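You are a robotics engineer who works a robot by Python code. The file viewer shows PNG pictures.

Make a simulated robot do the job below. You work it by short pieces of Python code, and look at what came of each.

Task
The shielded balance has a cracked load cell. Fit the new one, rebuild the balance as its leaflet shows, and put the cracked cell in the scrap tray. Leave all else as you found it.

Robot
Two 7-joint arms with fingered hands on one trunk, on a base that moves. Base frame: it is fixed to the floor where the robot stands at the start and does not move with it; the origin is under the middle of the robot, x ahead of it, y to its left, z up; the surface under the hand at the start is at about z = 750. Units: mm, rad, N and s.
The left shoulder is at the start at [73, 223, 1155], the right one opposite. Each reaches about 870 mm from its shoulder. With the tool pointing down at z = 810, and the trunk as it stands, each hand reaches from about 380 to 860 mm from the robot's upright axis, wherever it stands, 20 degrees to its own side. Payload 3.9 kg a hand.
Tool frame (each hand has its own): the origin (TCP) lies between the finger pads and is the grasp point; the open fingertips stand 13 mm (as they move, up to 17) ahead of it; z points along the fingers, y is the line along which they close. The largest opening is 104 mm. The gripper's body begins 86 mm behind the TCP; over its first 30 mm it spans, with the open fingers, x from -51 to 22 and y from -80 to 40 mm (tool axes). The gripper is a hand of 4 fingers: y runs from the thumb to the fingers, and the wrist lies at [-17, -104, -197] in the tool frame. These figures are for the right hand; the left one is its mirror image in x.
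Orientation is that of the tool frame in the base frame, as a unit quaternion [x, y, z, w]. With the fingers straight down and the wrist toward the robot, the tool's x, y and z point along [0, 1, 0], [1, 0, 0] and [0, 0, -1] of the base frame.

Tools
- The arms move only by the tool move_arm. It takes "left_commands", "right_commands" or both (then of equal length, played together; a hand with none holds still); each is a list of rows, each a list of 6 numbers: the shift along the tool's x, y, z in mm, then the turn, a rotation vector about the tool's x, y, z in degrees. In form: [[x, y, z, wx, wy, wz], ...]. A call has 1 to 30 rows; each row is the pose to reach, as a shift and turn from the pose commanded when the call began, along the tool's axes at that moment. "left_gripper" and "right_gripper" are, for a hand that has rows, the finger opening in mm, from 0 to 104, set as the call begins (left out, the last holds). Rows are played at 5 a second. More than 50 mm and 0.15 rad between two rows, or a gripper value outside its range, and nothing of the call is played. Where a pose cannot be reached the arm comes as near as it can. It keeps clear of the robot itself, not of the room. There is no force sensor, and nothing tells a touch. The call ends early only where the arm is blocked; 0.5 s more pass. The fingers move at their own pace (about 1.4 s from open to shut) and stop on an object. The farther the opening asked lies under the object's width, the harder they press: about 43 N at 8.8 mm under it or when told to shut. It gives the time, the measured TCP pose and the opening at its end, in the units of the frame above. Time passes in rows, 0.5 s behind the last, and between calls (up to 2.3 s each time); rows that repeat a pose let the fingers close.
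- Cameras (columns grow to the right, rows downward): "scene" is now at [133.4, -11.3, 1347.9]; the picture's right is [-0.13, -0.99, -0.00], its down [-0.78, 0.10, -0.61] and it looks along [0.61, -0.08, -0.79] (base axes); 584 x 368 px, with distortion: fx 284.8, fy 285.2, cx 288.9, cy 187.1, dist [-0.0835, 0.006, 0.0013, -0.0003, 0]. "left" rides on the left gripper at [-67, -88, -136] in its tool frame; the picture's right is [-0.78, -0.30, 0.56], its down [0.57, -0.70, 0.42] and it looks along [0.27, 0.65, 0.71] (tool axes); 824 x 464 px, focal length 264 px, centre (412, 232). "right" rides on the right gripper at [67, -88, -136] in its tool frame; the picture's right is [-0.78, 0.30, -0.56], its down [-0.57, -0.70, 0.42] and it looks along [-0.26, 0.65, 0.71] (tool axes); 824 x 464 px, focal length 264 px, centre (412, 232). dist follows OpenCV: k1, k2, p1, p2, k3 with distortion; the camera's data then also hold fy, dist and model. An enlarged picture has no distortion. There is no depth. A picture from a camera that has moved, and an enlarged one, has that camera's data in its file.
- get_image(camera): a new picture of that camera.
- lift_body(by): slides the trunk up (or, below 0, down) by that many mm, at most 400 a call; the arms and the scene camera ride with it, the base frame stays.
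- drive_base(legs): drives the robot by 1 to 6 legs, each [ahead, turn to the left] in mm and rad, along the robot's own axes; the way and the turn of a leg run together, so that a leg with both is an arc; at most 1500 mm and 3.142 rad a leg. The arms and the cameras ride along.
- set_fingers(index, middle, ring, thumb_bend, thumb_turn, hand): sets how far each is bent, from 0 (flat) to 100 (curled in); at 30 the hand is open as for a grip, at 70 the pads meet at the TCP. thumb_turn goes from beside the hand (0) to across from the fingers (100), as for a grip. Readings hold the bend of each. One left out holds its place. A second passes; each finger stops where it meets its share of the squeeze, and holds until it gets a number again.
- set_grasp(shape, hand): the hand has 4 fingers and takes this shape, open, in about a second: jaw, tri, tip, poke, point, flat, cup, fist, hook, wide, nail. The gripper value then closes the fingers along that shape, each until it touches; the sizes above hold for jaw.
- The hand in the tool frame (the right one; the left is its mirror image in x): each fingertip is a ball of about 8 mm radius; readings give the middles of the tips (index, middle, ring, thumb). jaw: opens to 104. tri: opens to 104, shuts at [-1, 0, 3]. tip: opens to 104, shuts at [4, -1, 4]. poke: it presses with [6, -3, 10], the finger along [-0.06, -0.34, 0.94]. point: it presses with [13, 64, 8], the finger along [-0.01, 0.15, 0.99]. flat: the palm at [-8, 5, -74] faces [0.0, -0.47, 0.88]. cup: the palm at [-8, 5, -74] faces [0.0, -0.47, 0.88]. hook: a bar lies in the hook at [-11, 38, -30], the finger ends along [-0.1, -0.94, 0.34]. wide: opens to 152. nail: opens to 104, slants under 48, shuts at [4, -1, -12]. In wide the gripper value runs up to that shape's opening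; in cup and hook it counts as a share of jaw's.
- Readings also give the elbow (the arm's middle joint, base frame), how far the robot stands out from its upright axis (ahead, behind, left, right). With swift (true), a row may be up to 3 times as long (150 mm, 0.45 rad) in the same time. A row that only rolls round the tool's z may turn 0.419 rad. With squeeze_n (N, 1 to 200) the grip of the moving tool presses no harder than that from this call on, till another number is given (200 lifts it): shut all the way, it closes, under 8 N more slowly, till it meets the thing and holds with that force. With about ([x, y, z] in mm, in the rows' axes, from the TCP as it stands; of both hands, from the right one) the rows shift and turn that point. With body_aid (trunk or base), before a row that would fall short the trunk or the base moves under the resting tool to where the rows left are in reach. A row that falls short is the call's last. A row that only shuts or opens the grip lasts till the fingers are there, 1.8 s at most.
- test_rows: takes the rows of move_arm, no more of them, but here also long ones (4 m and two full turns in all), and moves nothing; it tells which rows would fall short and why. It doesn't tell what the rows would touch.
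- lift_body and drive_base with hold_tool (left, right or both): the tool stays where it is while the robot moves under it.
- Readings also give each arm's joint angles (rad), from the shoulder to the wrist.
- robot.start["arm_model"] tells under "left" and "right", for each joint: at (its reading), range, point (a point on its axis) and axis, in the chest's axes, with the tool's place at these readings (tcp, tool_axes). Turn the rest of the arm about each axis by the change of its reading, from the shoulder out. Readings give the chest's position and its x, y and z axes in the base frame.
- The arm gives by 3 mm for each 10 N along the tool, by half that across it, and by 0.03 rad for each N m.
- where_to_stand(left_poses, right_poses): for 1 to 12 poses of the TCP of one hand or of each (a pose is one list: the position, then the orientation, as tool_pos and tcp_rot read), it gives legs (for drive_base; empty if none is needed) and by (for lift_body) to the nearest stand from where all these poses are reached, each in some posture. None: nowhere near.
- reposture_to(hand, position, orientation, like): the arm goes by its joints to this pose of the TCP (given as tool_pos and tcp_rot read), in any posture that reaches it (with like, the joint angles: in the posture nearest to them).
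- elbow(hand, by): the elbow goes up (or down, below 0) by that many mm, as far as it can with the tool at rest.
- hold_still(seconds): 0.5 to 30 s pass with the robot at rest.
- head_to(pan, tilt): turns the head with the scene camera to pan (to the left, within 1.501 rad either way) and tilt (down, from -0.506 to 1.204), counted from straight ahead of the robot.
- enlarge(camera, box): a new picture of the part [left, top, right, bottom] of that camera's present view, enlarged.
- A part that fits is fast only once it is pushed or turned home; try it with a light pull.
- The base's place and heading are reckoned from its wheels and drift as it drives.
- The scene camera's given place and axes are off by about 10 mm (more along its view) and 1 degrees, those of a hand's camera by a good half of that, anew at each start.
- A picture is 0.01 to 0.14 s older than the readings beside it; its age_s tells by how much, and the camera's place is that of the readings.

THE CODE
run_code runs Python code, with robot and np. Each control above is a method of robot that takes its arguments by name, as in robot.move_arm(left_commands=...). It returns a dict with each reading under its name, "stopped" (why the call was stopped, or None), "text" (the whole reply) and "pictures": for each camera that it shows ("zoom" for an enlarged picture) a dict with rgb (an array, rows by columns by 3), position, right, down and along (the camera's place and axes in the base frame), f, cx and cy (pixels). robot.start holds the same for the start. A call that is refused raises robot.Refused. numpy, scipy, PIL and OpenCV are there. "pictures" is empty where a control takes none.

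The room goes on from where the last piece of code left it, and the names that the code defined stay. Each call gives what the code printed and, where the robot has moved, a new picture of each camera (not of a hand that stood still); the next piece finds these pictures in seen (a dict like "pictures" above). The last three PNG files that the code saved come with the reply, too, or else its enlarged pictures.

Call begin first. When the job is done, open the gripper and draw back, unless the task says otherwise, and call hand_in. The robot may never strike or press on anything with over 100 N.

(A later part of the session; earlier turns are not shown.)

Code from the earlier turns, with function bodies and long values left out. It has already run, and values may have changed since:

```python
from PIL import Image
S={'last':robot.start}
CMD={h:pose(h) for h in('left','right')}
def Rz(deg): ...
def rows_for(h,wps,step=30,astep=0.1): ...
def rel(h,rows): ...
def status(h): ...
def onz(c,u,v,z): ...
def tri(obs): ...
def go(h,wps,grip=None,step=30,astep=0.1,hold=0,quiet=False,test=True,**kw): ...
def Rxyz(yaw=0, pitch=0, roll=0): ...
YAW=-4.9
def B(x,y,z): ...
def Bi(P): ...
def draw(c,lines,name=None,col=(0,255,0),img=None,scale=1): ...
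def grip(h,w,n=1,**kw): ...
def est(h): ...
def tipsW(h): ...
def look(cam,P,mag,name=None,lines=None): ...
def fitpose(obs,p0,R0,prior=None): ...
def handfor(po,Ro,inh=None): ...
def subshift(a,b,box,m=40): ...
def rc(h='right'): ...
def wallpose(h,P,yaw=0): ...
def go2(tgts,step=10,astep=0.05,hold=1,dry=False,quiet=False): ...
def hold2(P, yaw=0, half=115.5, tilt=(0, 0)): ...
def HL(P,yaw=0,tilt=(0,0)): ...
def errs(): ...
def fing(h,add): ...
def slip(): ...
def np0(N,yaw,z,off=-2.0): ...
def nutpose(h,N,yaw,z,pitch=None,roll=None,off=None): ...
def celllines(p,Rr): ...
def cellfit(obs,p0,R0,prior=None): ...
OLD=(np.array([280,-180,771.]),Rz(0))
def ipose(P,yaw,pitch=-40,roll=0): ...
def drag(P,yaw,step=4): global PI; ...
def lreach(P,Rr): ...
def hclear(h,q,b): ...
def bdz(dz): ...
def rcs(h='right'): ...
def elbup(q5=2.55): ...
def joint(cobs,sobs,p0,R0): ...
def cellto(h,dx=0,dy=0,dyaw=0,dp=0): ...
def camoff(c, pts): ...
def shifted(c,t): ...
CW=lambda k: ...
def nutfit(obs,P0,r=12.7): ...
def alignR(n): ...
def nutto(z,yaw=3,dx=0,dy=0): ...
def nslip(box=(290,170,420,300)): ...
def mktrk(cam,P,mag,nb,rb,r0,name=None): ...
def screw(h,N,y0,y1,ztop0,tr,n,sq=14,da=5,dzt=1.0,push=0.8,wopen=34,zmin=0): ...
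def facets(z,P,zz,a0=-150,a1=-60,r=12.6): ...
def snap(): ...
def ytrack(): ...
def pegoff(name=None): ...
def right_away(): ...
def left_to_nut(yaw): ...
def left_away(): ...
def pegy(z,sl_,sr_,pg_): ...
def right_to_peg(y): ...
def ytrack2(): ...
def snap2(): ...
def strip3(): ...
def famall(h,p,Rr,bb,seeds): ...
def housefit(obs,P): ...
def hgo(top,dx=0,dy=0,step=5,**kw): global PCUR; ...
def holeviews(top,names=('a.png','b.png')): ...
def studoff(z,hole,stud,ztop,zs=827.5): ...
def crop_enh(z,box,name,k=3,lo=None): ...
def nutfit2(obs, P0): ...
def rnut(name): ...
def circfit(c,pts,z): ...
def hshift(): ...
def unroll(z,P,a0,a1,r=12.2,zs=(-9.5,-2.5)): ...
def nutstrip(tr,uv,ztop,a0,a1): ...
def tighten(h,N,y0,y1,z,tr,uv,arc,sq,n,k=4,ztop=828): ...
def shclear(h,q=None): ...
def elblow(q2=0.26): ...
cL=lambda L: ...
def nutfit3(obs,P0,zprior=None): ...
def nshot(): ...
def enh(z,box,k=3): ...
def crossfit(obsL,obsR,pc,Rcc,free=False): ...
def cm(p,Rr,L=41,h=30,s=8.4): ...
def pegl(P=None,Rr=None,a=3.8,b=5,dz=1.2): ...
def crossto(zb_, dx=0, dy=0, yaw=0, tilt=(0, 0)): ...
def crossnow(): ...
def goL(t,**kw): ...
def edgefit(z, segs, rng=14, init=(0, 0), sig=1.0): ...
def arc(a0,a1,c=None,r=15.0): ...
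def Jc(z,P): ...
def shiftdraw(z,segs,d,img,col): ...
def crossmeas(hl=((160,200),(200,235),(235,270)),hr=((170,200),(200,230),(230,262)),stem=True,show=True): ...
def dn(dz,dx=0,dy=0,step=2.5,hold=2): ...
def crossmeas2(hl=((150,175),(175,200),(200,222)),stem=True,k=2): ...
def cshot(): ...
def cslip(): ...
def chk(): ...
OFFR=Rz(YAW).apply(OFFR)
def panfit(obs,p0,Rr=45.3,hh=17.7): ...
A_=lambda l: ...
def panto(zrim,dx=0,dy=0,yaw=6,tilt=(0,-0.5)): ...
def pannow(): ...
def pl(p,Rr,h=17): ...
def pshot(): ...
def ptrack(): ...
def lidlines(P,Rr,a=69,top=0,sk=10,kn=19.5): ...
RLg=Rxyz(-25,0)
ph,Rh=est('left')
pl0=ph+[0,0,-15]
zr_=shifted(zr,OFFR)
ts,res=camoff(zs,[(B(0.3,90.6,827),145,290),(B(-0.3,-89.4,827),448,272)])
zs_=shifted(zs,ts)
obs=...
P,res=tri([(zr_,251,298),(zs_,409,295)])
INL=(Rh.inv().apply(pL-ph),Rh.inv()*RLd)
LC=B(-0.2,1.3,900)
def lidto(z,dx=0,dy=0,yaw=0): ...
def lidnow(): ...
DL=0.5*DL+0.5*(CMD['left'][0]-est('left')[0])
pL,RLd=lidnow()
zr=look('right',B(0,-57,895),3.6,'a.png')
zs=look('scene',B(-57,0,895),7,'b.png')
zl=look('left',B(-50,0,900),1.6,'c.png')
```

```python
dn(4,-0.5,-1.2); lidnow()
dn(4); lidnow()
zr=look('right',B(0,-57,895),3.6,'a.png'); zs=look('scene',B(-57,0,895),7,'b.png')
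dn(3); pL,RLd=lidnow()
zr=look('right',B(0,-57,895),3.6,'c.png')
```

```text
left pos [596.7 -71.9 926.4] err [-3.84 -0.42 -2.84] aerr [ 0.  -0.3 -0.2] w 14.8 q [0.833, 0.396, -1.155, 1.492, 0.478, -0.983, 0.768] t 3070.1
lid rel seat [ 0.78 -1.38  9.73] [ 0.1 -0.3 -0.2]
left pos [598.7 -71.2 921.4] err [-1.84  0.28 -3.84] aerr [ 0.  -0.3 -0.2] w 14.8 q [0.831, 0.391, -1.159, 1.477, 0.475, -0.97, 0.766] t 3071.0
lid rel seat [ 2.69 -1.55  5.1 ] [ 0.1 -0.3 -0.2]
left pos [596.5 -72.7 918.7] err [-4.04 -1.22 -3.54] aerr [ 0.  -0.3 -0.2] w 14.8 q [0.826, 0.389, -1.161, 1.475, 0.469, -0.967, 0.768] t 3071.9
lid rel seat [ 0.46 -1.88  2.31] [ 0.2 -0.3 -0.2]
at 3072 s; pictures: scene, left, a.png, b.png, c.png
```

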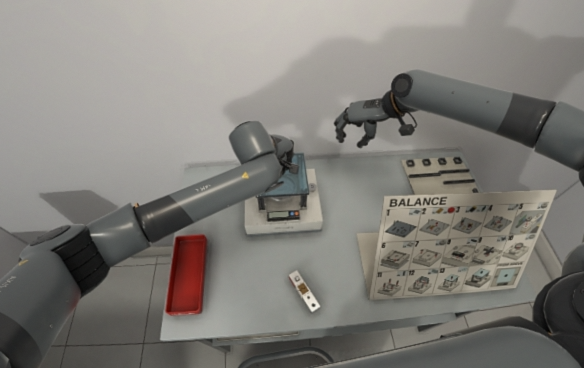

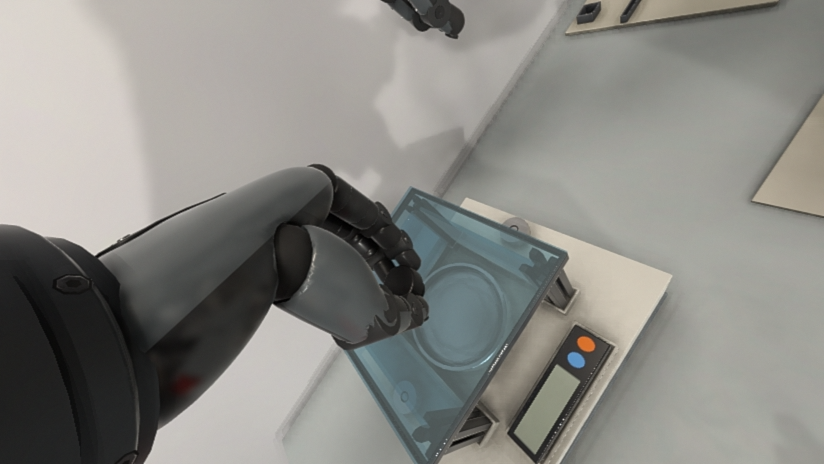

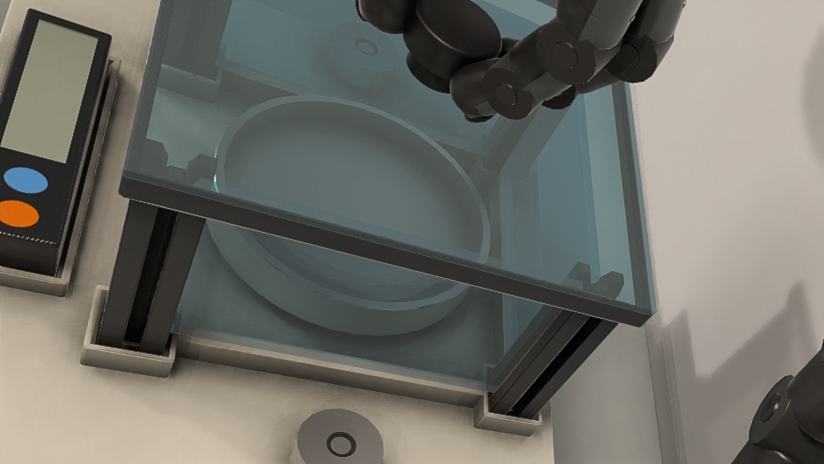

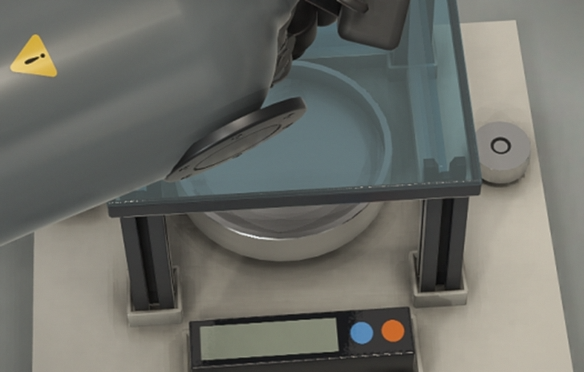

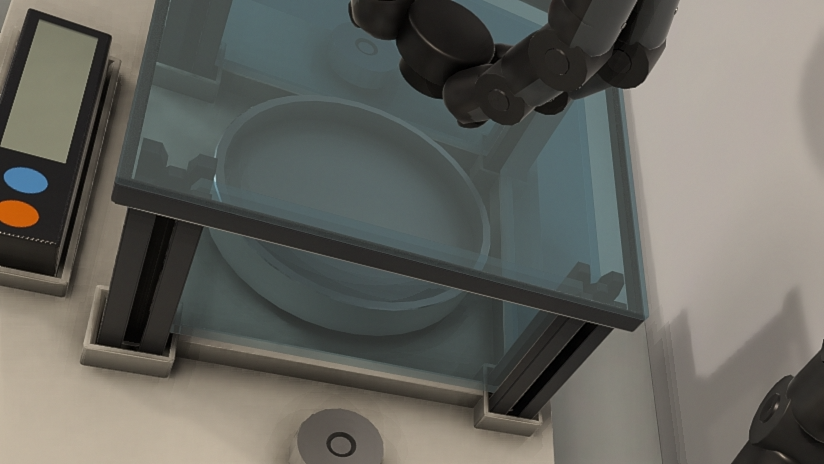

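```python
dn(1.5,-0.3,1.0); lidnow(); za=look('right',B(0,-57,895),3.6)
dn(1.5); lidnow(); zb=look('right',B(0,-57,895),3.6)
grip('left',44,n=3); zc=look('right',B(0,-57,895),3.6)
dn(-25,step=6,hold=0); dn(-45,-20,30,step=15,hold=1)
zr=look('right',B(0,-57,895),3.6,'a.png')
for z in (zb,zc,zr): print(subshift(za,z,[90,160,160,240],15).round(1),subshift(za,z,[590,290,670,360],15).round(1),subshift(za,z,[70,290,180,385],15).round(1))
zl=look('left',B(0,0,890),1.8,'b.png'); zs=look('scene',B(0,0,860),5,'c.png')
```

```text
left pos [595.5 -71.4 916.3] err [-4.83 -0.95 -4.44] aerr [ 0.  -0.3 -0.2] w 14.8 q [0.822, 0.391, -1.162, 1.475, 0.466, -0.963, 0.768] t 3072.6
lid rel seat [-0.11 -1.24  0.51] [ 0.1 -0.4 -0.2]
left pos [597.  -70.8 916.3] err [-3.33 -0.35 -2.94] aerr [ 0.  -0.3 -0.2] w 14.8 q [0.82, 0.391, -1.162, 1.471, 0.466, -0.96, 0.768] t 3073.3
lid rel seat [ 0.69 -0.38 -0.43] [ 0.1 -0.3 -0.2]
left pos [595.8 -70.4 941.5] err [-4.53  0.05 -2.74] aerr [ 0.1 -0.5 -0.2] w 44.2 q [0.853, 0.421, -1.154, 1.534, 0.501, -1.009, 0.777] t 3076.4
left pos [580.1 -39.2 986.2] err [-2.86 -0.35 -3.04] aerr [ 0.  -0.3 -0.2] w 44.2 q [0.831, 0.557, -1.086, 1.752, 0.55, -1.115, 0.766] t 3077.8
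[0.1 2.7 1. ] [-0.7  2.1  1. ] [0.  1.1 1. ]
[-1.1  4.4  1. ] [-2.8  1.1  1. ] [ 0.4 -1.7  1. ]
[-0.4  9.5  1. ] [-2.3  5.7  0.9] [1.1 3.1 1. ]
at 3078 s; pictures: scene, left, a.png, b.png, c.png
```

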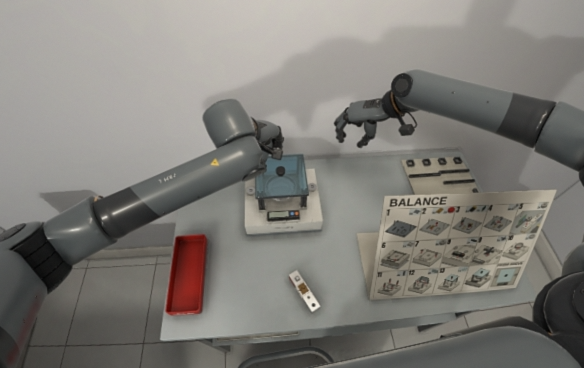

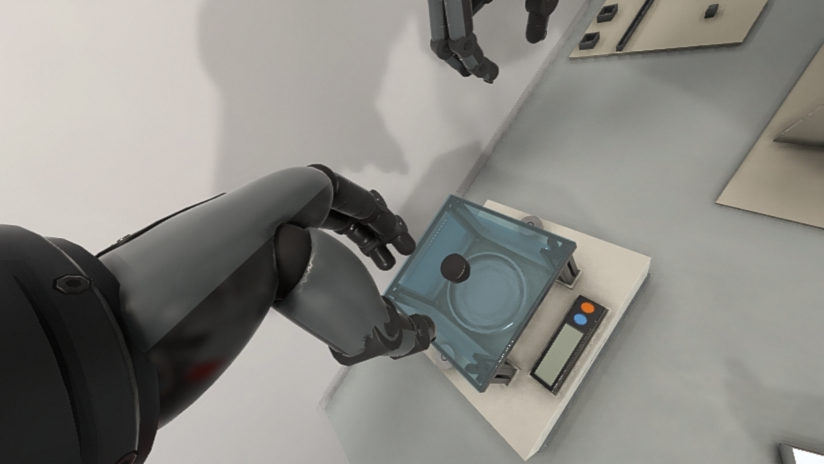

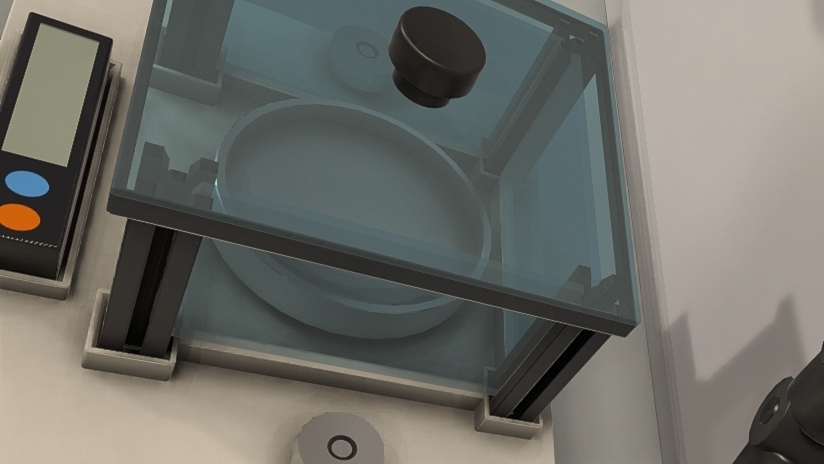

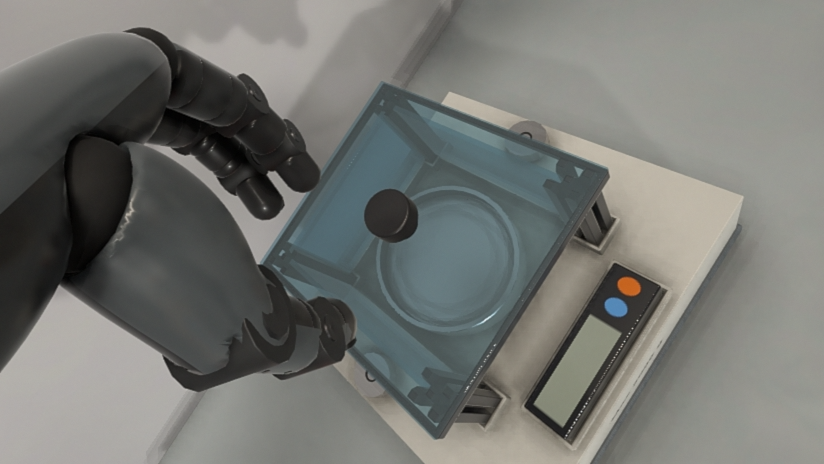

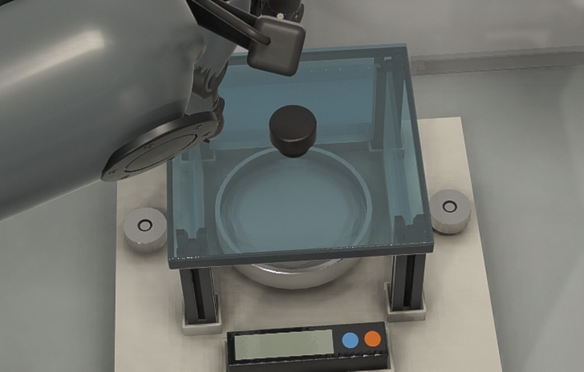

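```python
tr_,res=camoff(zr,[(B(-0.3,-89.4,827),342,447),(B(0.3,90.6,827),368,50)]); print(tr_,res)
ts,res=camoff(zs,[(B(0.3,90.6,827),145,226),(B(-0.3,-89.4,827),449,207)]); print(ts,res)
tl,res=camoff(zl,[(B(0.3,90.6,827),371,376),(B(-0.3,-89.4,827),526,137)]); print(tl,res)
zr_,zs_,zl_=shifted(zr,tr_),shifted(zs,ts),shifted(zl,tl); a=68.3
obs=[(zr_,(-a,-a,0),110,190),(zr_,(-a,-a,-9),108,212),(zr_,(a,-a,0),639,322),(zr_,(a,-a,-9),625,337),(zr_,(a,a,0),607,27),(zr_,(0,0,19.5),443,40),
(zl_,(a,-a,0),383,81),(zl_,(-a,-a,0),608,169),(zl_,(-a,a,0),437,438),(zl_,(0,0,19.5),387,213),
(zs_,(-a,a,0),168,260),(zs_,(-a,-a,0),433,246),(zs_,(a,-a,0),407,44),(zs_,(0,0,19.5),292,123)]
pL,RLd=fitpose(obs,LC,Rz(YAW)); print(Bi(pL),(Rz(YAW).inv()*RLd).as_euler('xyz',degrees=True))
zo=look('scene',[330,-180,765],6,'a.png'); zt=look('scene',[420,220,765],3,'b.png'); print(OLD)
```

```text
[ 1.35 -1.24  1.86] [-0. -1.  0.  1.]
[ 1.46 -2.09  0.65] [-1.  0.  0.  0.]
[ 1.85 -2.27  2.39] [ 0. -0.  0.  1.]
fit res px [ 3. -2.  1. -0. -2. -2. -1. -2.  1. -0. -0.  1.  1. -1.  1.  2. -1. -2.  3. -1.  4. -0.  0. -0.  0.  1.  3.  3.]
[ -0.83   0.24 895.85] [ 0.58 -1.29 -0.47]
(array([ 280., -180.,  771.]), Rotation.from_matrix(array([[1., 0., 0.],
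                            [0., 1., 0.],
                            [0., 0., 1.]])))
at 3078 s; pictures: a.png, b.png
```

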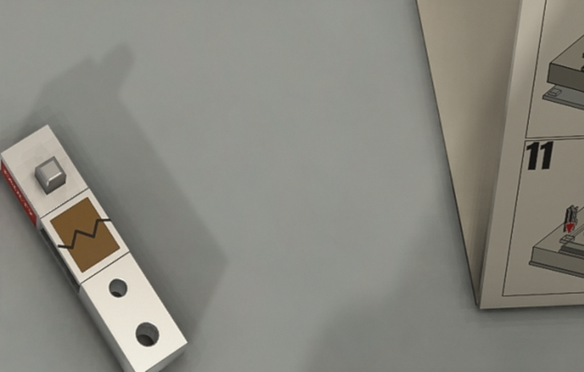

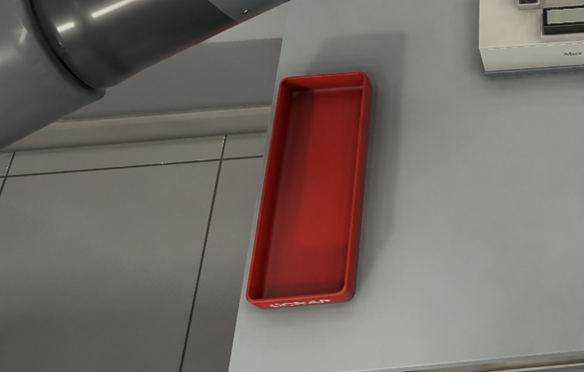

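```python
ims=[]
for sx,sy in((-1,-1),(1,-1),(-1,1),(1,1)):
    a_=look('right',B(57*sx,57*sy+1,893),9)['rgb']; b_=look('left',B(57*sx,57*sy+1,893),7)['rgb']
    ims.append(np.hstack([a_[:,150:674],b_[:,150:674]]))
Image.fromarray(np.clip(np.vstack(ims[:2])*1.6,0,255).astype(np.uint8)).save('a.png'); Image.fromarray(np.clip(np.vstack(ims[2:])*1.6,0,255).astype(np.uint8)).save('b.png')
```

```text
at 3078 s; pictures: a.png, b.png
```

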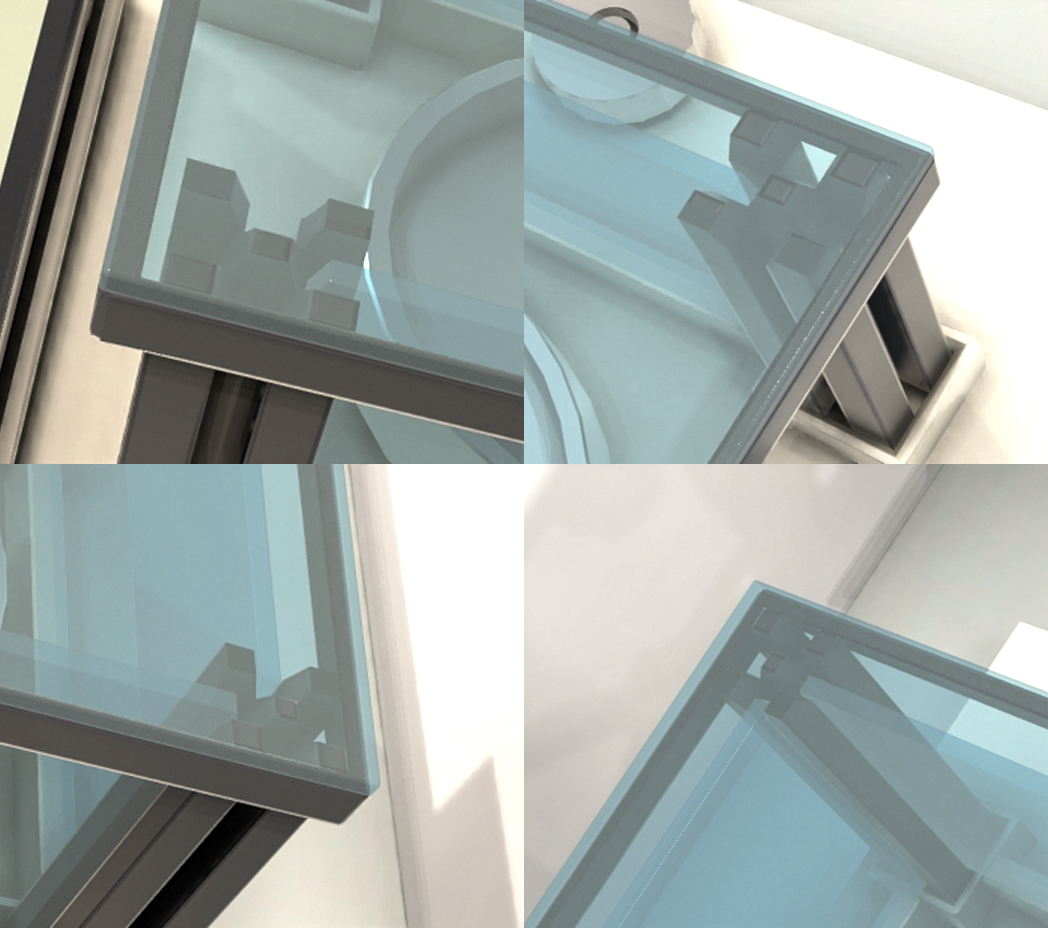

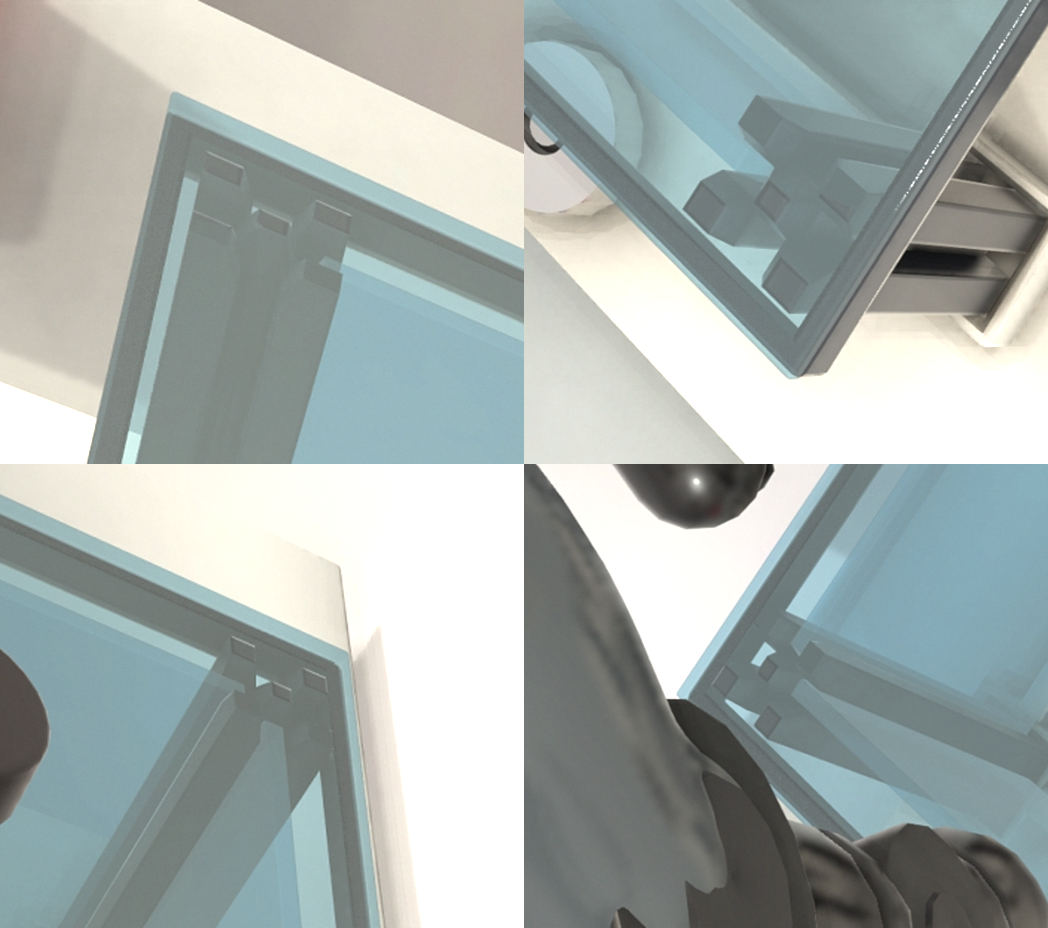

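```python
h1=onz(zo,147,335,770.5); h2=onz(zo,118,288,770.5); e1=onz(zo,48,124,770.5); e2=onz(zo,1,151,770.5); e3=onz(zo,187,342,770.5)
print(h1,h2,e1,e2,e3, np.degrees(np.arctan2(*(e1-e3)[1::-1])))
print([onz(zt,*a,780).round(0) for a in((279,76),(367,70),(350,297),(246,303))])
print([onz(zt,*a,752).round(0) for a in((292,92),(362,87))])
yc=np.degrees(np.arctan2(*(e1-e3)[1::-1])); OLD=(h1-[1.5,-2,0],Rz(yc))
go('left',[([480,-20,985],Rxyz(-45,0)),([380,-40,960],Rxyz(-60,0)),([350,-70,880],Rxyz(yc-90,0))],grip=40,hold=1); print(rc('left'),S['left_elbow'])
zl=look('left',OLD[0]+OLD[1].apply([42,0,0]),2.2,'a.png',celllines(*OLD))
```

```text
[ 276.86 -103.06  770.5 ] [297.45 -94.88 770.5 ] [372.25 -78.17 770.5 ] [363.68 -55.18 770.5 ] [ 271.37 -119.07  770.5 ] 22.06605941865621
[array([522., 247., 780.]), array([514., 160., 780.]), array([302., 174., 780.]), array([312., 261., 780.])]
[array([516., 243., 752.]), array([510., 172., 752.])]
left pos [346.6 -69.6 874.4] err [-3.4  0.4 -5.6] aerr [-0.1 -0.1 -0.2] w 40.3 q [0.55, 0.679, -1.417, 2.079, 0.354, -0.855, 0.45] t 3080.6
150 [231.4, 367.9, 1120.9]
at 3081 s; pictures: scene, left, a.png
```

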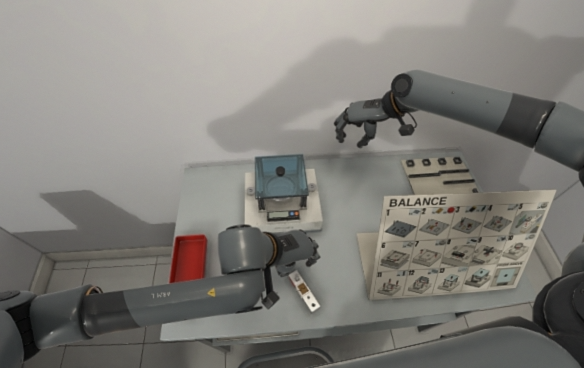

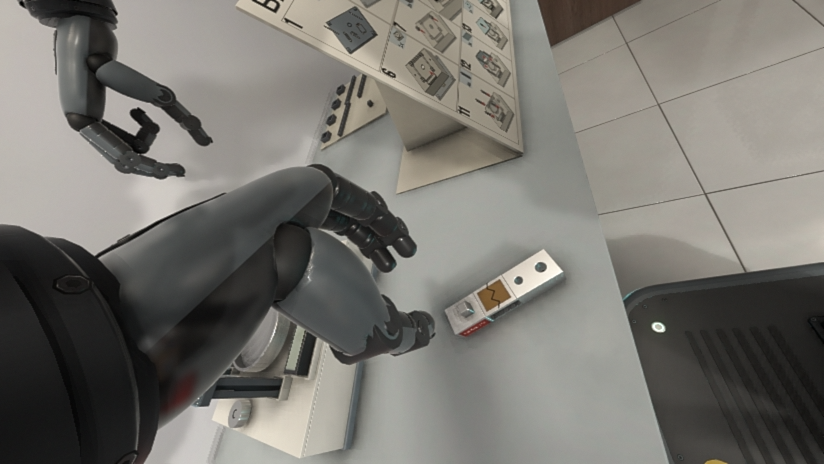

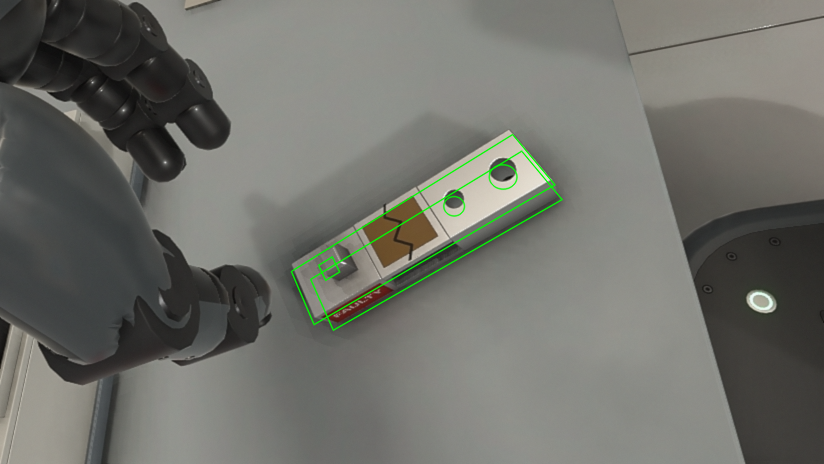

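```python
h1=onz(zl,502,170,770.5); c1=onz(zl,511,131,770.5); c2=onz(zl,293,265,770.5); print(h1,c1,c2)
yc=np.degrees(np.arctan2(*(c2-c1)[1::-1])); print(yc); OLD=(h1,Rz(yc))
pg=h1+Rz(yc).apply([40,0,0]); pg[2]=767; Rg=Rxyz(yc-90,0)
TR=np.array([412,212,770.]); RT=Rxyz(-4-90,0)
rows=rows_for('left',[(pg,Rg),(pg+[0,0,100],Rg),(TR+[0,0,100],RT),(TR,RT)],60,0.2)
print(len(rows), robot.test_rows(left_commands=rel('left',rows))['text'][:300])
go('left',(pg+[3,0,45],Rg),hold=1); DL=CMD['left'][0]-est('left')[0]
go('left',(pg+DL+[0,0,20],Rg),step=8,hold=1); print(est('left')[0]-pg)
zl=look('left',pg,2.5,'a.png',celllines(*OLD)+[[t] for t in tipsW('left')]); print(np.array([Rz(yc).inv().apply(t-pg) for t in tipsW('left')]).round(1))
```

```text
[ 275.08 -103.91  770.5 ] [ 268.29 -119.3   770.5 ] [369.93 -78.67 770.5 ]
21.78891857804184
13 every row is in reach
left fingertips at the last pose, as now bent (base frame): [[399.0, 187.0, 762.0], [419.0, 185.0, 762.0], [440.0, 218.0, 821.0], [412.0, 242.0, 763.0]]
left pos [311.3 -88.2 807.1] err [-3.92  0.87 -4.9 ] aerr [-0.1 -0.1  0.1] w 40.3 q [0.417, 0.555, -1.478, 1.89, 0.169, -0.766, 0.473] t 3081.6
left pos [312.2 -86.9 787.5] err [-3.73  2.19 -4.04] aerr [-0.1 -0.1  0.1] w 40.3 q [0.398, 0.538, -1.484, 1.824, 0.154, -0.717, 0.466] t 3082.6
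[-0.4  1.7 20.1]
[[ -8.5 -25.6  15.7]
 [ 11.4 -26.2  15.9]
 [ 30.8   9.2  73.9]
 [  0.7  30.6  16.2]]
at 3083 s; pictures: scene, left, a.png
```

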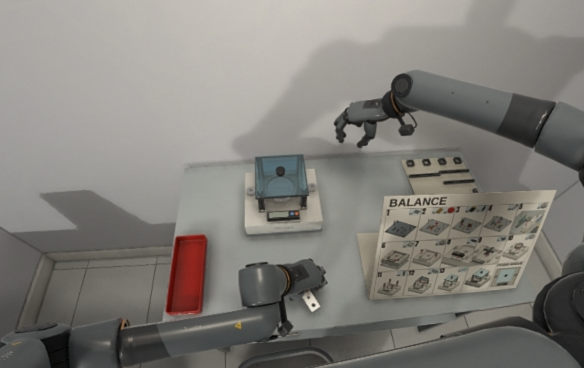

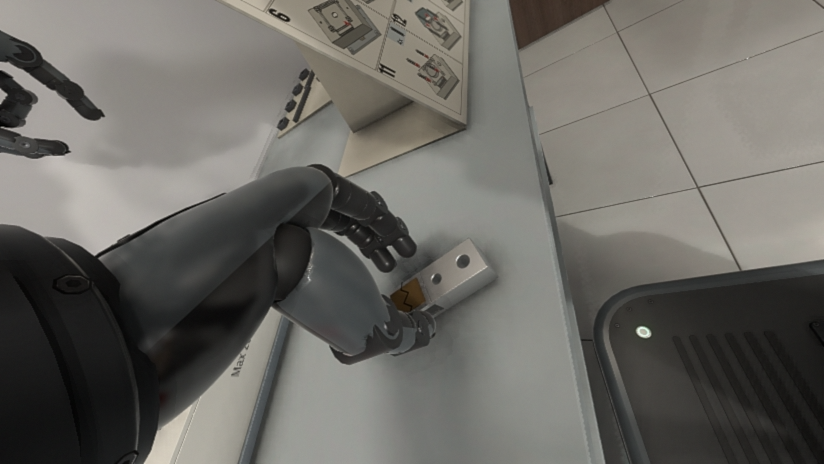

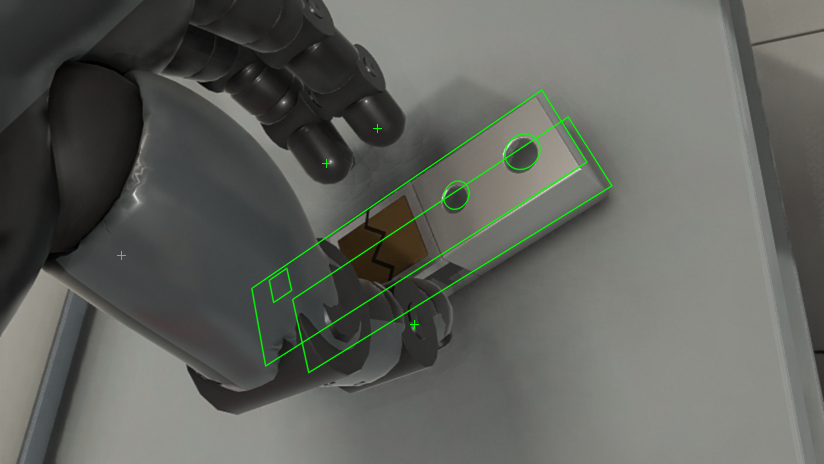

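```python
go('left',(CMD['left'][0]+[0.4,-1.7,-19.3],None),step=5,hold=1); print(est('left')[0]-pg)
grip('left',0,squeeze_n=20); grip('left',0,n=2); status('left')
go('left',(CMD['left'][0]+[0,0,16],None),step=4,hold=1)
zl=look('left',pg+[0,0,16],2.2,'a.png')
go('left',(CMD['left'][0]+[0,0,40],None),step=10,hold=1)
zl=look('left',pg+[0,0,56],2.2,'b.png')
```

```text
left pos [314.3 -90.  766.6] err [-2.03  0.79 -5.64] aerr [-0.1 -0.1  0.1] w 40.3 q [0.384, 0.504, -1.487, 1.747, 0.141, -0.67, 0.459] t 3083.7
[ 1.43 -1.37  0.15]
left pos [313.  -88.9 766.5] err [-3.33  1.89 -5.74] aerr [-0.1 -0.   0.1] w 15.5 q [0.384, 0.506, -1.485, 1.747, 0.143, -0.668, 0.457] t 3086.0
left pos [312.7 -90.9 781.7] err [-3.63 -0.11 -6.54] aerr [-0.1 -0.1  0.1] w 15.4 q [0.394, 0.52, -1.48, 1.799, 0.152, -0.709, 0.461] t 3087.2
left pos [312.1 -89.1 825.5] err [-4.23  1.69 -2.74] aerr [ 0.5 -0.1 -0.2] w 15.3 q [0.454, 0.574, -1.482, 1.946, 0.197, -0.81, 0.48] t 3088.4
at 3088 s; pictures: scene, left, a.png, b.png
```

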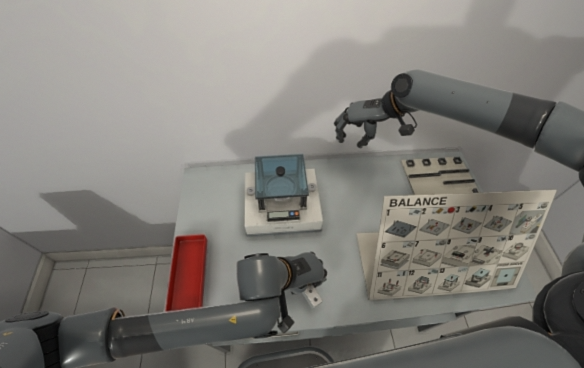

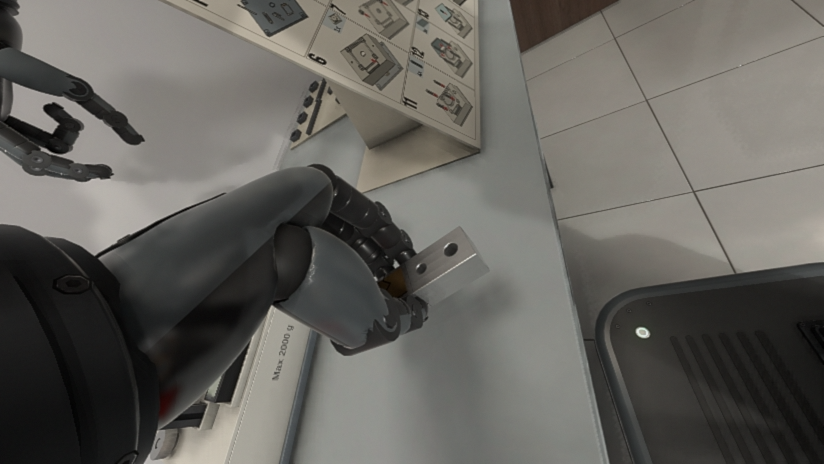

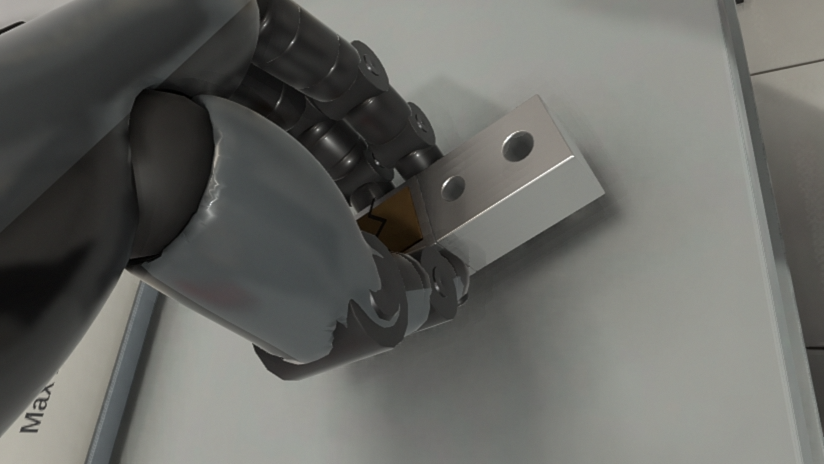

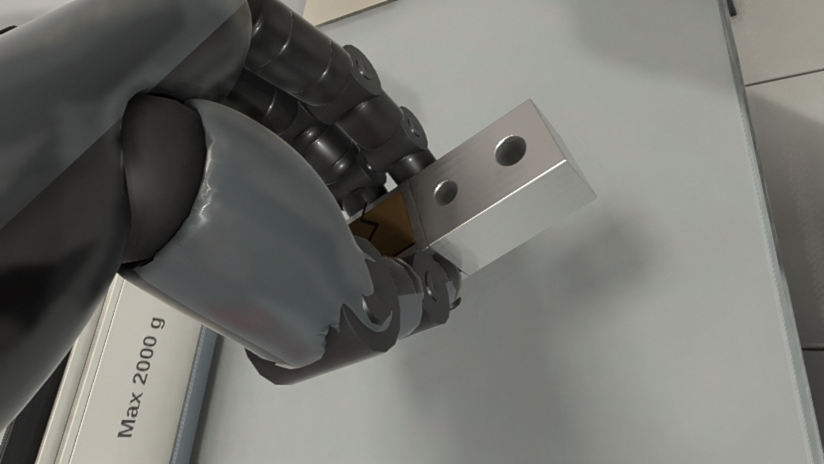

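```python
go('left',[([330,-60,865],Rxyz(-72,0)),([380,80,865],Rxyz(-85,0))],step=18); print(S['left_elbow'])
print({k:v for k,v in S.items() if 'head' in k})
HEAD0=[v for k,v in S.items() if 'head' in k]
print({k:v for k,v in robot.start.items() if 'head' in k})
```

```text
left pos [377.   78.8 860.7] err [-3.  -1.2 -4.3] aerr [ 0.  -0.1  0.2] w 15.3 q [0.874, 1.143, -1.646, 2.15, 1.028, -0.421, -0.194] t 3091.3
[247.9, 449.7, 1249.0]
{'robot x, y, heading': [-1.5, -4.4, -0.002], 'head pan, tilt': [-0.15, 0.949]}
{'robot x, y, heading': [-1.5, -4.3, -0.002], 'head pan, tilt': [-0.133, 0.913]}
at 3091 s; pictures: scene, left
```

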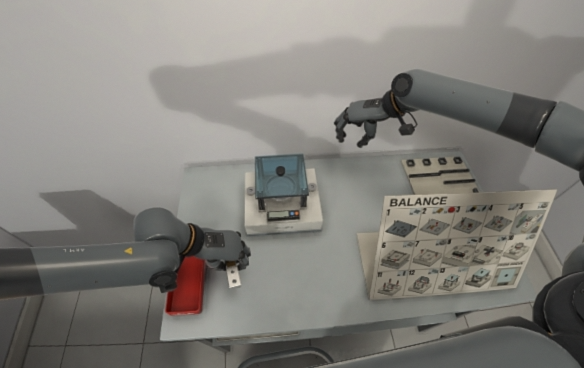

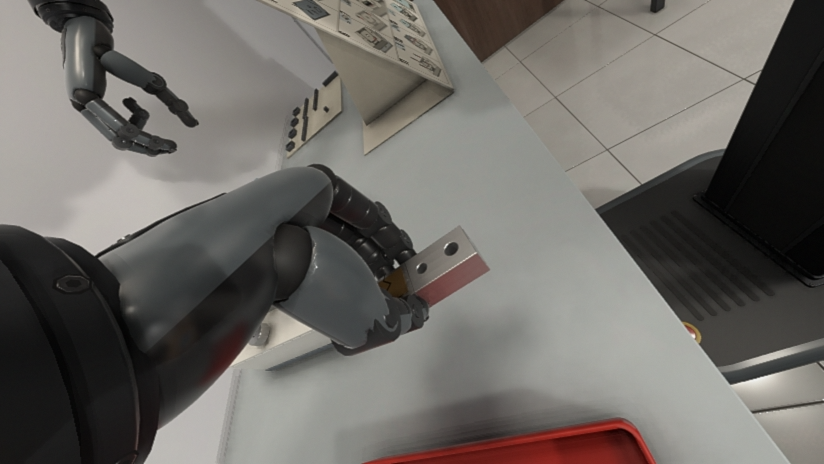

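```python
go('left',(TR+[0,0,70],RT),step=18,hold=1); print(S['left_elbow'])
rim=[np.array(p,float) for p in([522,247,780],[514,160,780],[302,174,780],[312,261,780],[522,247,780])]
zl=look('left',TR,1.2,'a.png',[rim]); zs=look('scene',TR,3,'b.png',[rim])
```

```text
left pos [407.1 213.5 833.7] err [-4.9  1.5 -6.3] aerr [ 0.5 -0.2  0.1] w 14.8 q [0.902, 1.278, -1.578, 1.901, 1.991, -0.557, -1.311] t 3093.5
[230.6, 468.8, 1279.7]
at 3093 s; pictures: scene, left, a.png, b.png
```

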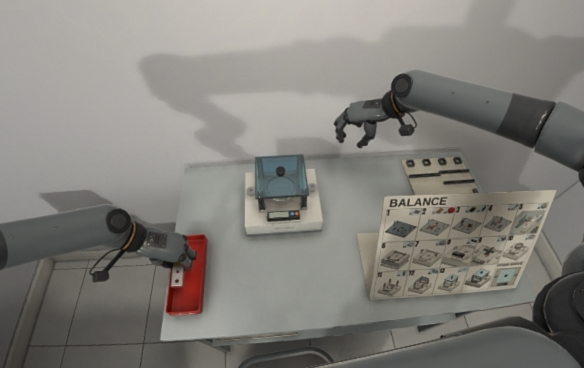

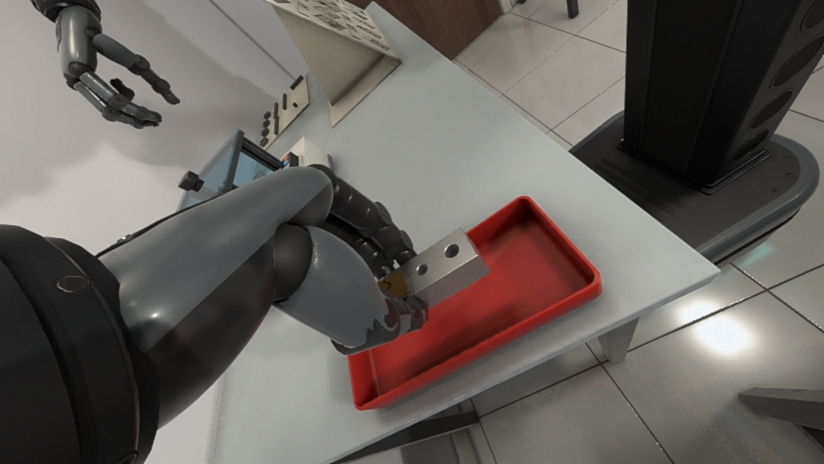

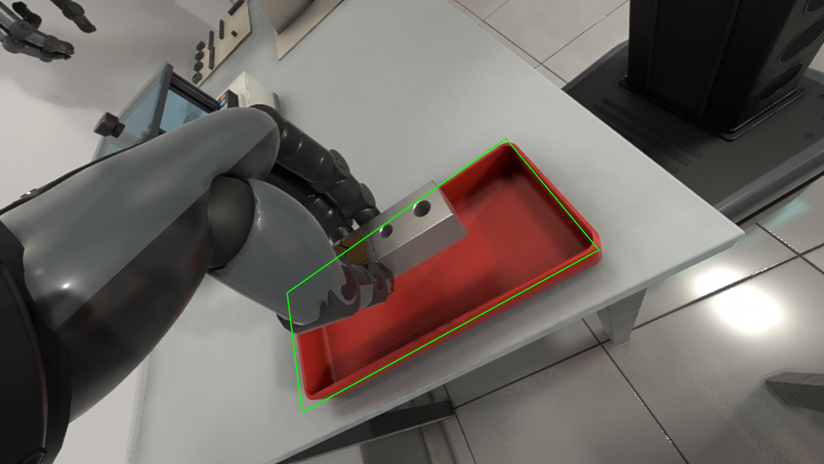

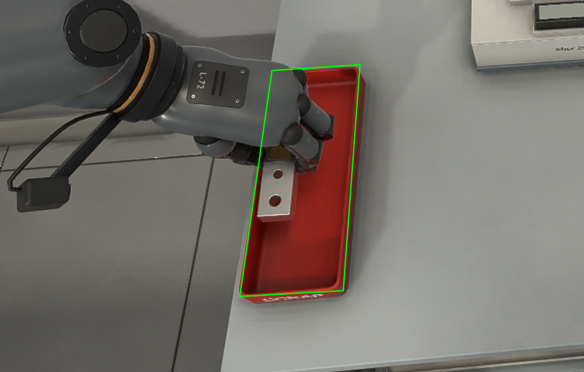

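```python
for a,b in(((506,139),(347,292)),((605,246),(240,298))):
    P,res=tri([(zl,*a),(zs,*b)]); print(P.round(1),res.round(1))
cs=[onz(zl,*a,777) for a in((506,139),(605,246),(305,404))]; print(np.array(cs).round(1))
ctr=(cs[0]+cs[2])/2; yt=np.degrees(np.arctan2(*(cs[2]-cs[1])[1::-1])); print(ctr,yt)
ph,Rh=est('left'); print('cell holes rel tcp',[Rh.inv().apply(onz(zl,*a,ph[2]+3.5)-ph).round(1) for a in((422,208),(386,230))])
RT=Rxyz(yt-90,0); TR=np.array([ctr[0],ctr[1],769.5])
DL=CMD['left'][0]-ph
go('left',(TR+DL+[0,0,30],RT),step=8,hold=1); print(est('left')[0]-TR); DL=CMD['left'][0]-est('left')[0]
go('left',(TR+DL+[0,0,9],RT),step=6,hold=1); print(est('left')[0]-TR)
zl=look('left',TR,1.8,'a.png'); zs=look('scene',TR,4,'b.png')
```

```text
[301.4 171.7 776.3] [0.1 0.1]
[309.6 260.7 781.3] [0.9 0.9]
[[301.6 172.2 777. ]
 [308.1 260.3 777. ]
 [520.8 242.5 777. ]]
[411.2  207.33 777.  ] -4.79923254449143
cell holes rel tcp [array([-40.9,   0.8,  -3.7]), array([-18.2,   2.2,  -3.6])]
left pos [413.8 207.6 803.9] err [-3.13  0.57 -1.83] aerr [ 0.5 -0.1 -0.2] w 14.8 q [0.853, 1.176, -1.555, 1.778, 2.002, -0.571, -1.37] t 3094.8
[ 2.71  0.77 32.98]
left pos [411.7 208.6 779.2] err [-2.52  2.34 -2.55] aerr [ 0.5 -0.1 -0.2] w 15.3 q [0.808, 1.122, -1.541, 1.707, 2.004, -0.564, -1.414] t 3096.2
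[-0.29  0.69  9.59]
at 3096 s; pictures: scene, left, a.png, b.png
```

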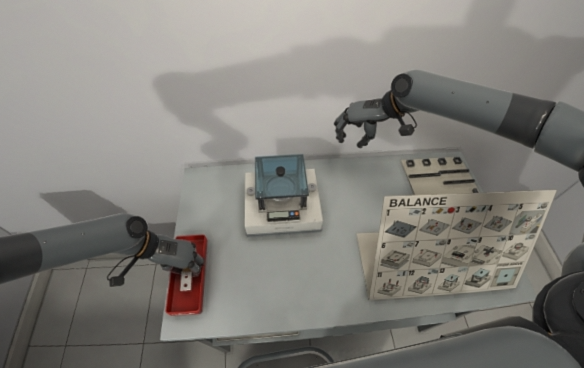

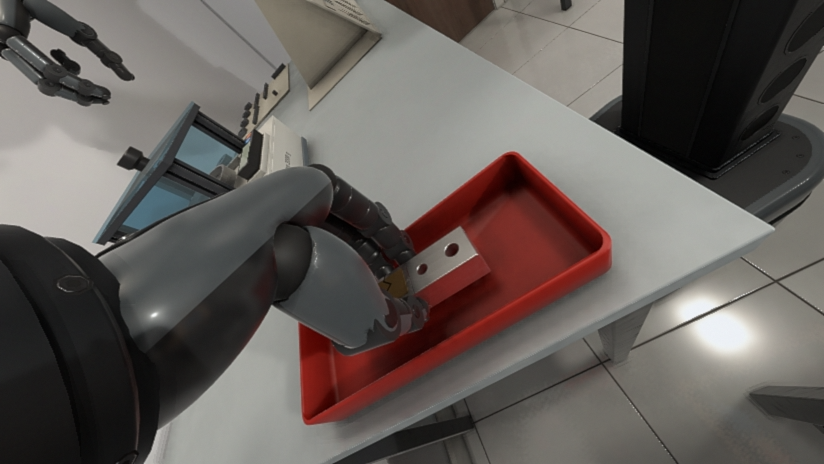

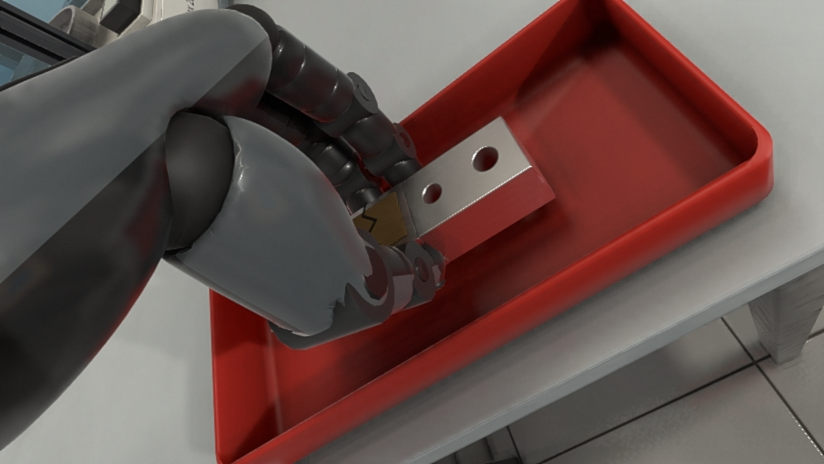

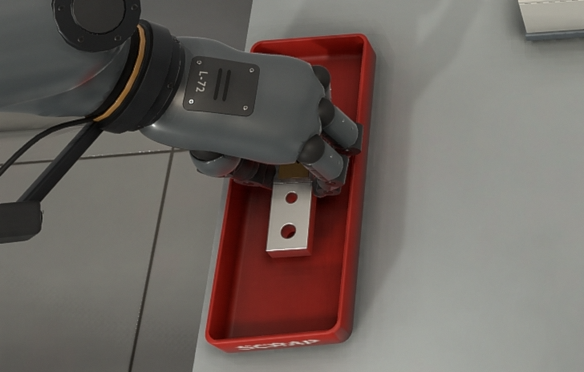

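```python
zs0=look('scene',TR,4)
go('left',(CMD['left'][0]+[0,0,-7],None),step=3,hold=1); print(est('left')[0]-TR)
go('left',(CMD['left'][0]+[0,0,-3],None),step=2,hold=1); print(est('left')[0]-TR)
grip('left',31,n=3); status('left'); zl=look('left',TR,1.8,'c.png')
go('left',(CMD['left'][0]+[0,0,24],None),step=4)
go('left',(CMD['left'][0]+[0,0,90],None),step=15,hold=1)
zl=look('left',TR,1.6,'a.png'); zs=look('scene',TR,4,'b.png'); print(subshift(zs0,zs,[200,300,360,360],10))
```

```text
left pos [410.9 209.9 771.4] err [-3.32  3.64 -3.35] aerr [ 0.5 -0.  -0.1] w 15.3 q [0.791, 1.103, -1.532, 1.676, 2.009, -0.569, -1.433] t 3097.3
[0.02 1.23 1.92]
left pos [411.9 207.2 769.7] err [-2.32  0.94 -2.05] aerr [ 0.2  0.1 -0.2] w 15.2 q [0.801, 1.091, -1.548, 1.663, 2.028, -0.562, -1.447] t 3098.1
[ 0.15 -0.68  0.23]
left pos [413.5 207.8 772.8] err [-0.72  1.54  1.05] aerr [ 0.1 -0.6  0.3] w 29.7 q [0.805, 1.101, -1.546, 1.674, 2.025, -0.553, -1.438] t 3100.2
left pos [410.3 208.5 792.1] err [-3.92  2.24 -3.65] aerr [ 0.2 -0.2 -0.2] w 28.3 q [0.829, 1.157, -1.55, 1.751, 2.005, -0.564, -1.396] t 3101.9
left pos [411.4 207.3 881.7] err [-2.82  1.04 -4.05] aerr [ 0.2 -0.2 -0.2] w 29.2 q [0.955, 1.361, -1.534, 2.004, 1.991, -0.625, -1.246] t 3103.5
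[ 6.38 -4.54  0.91]
at 3104 s; pictures: scene, left, c.png, a.png, b.png
```

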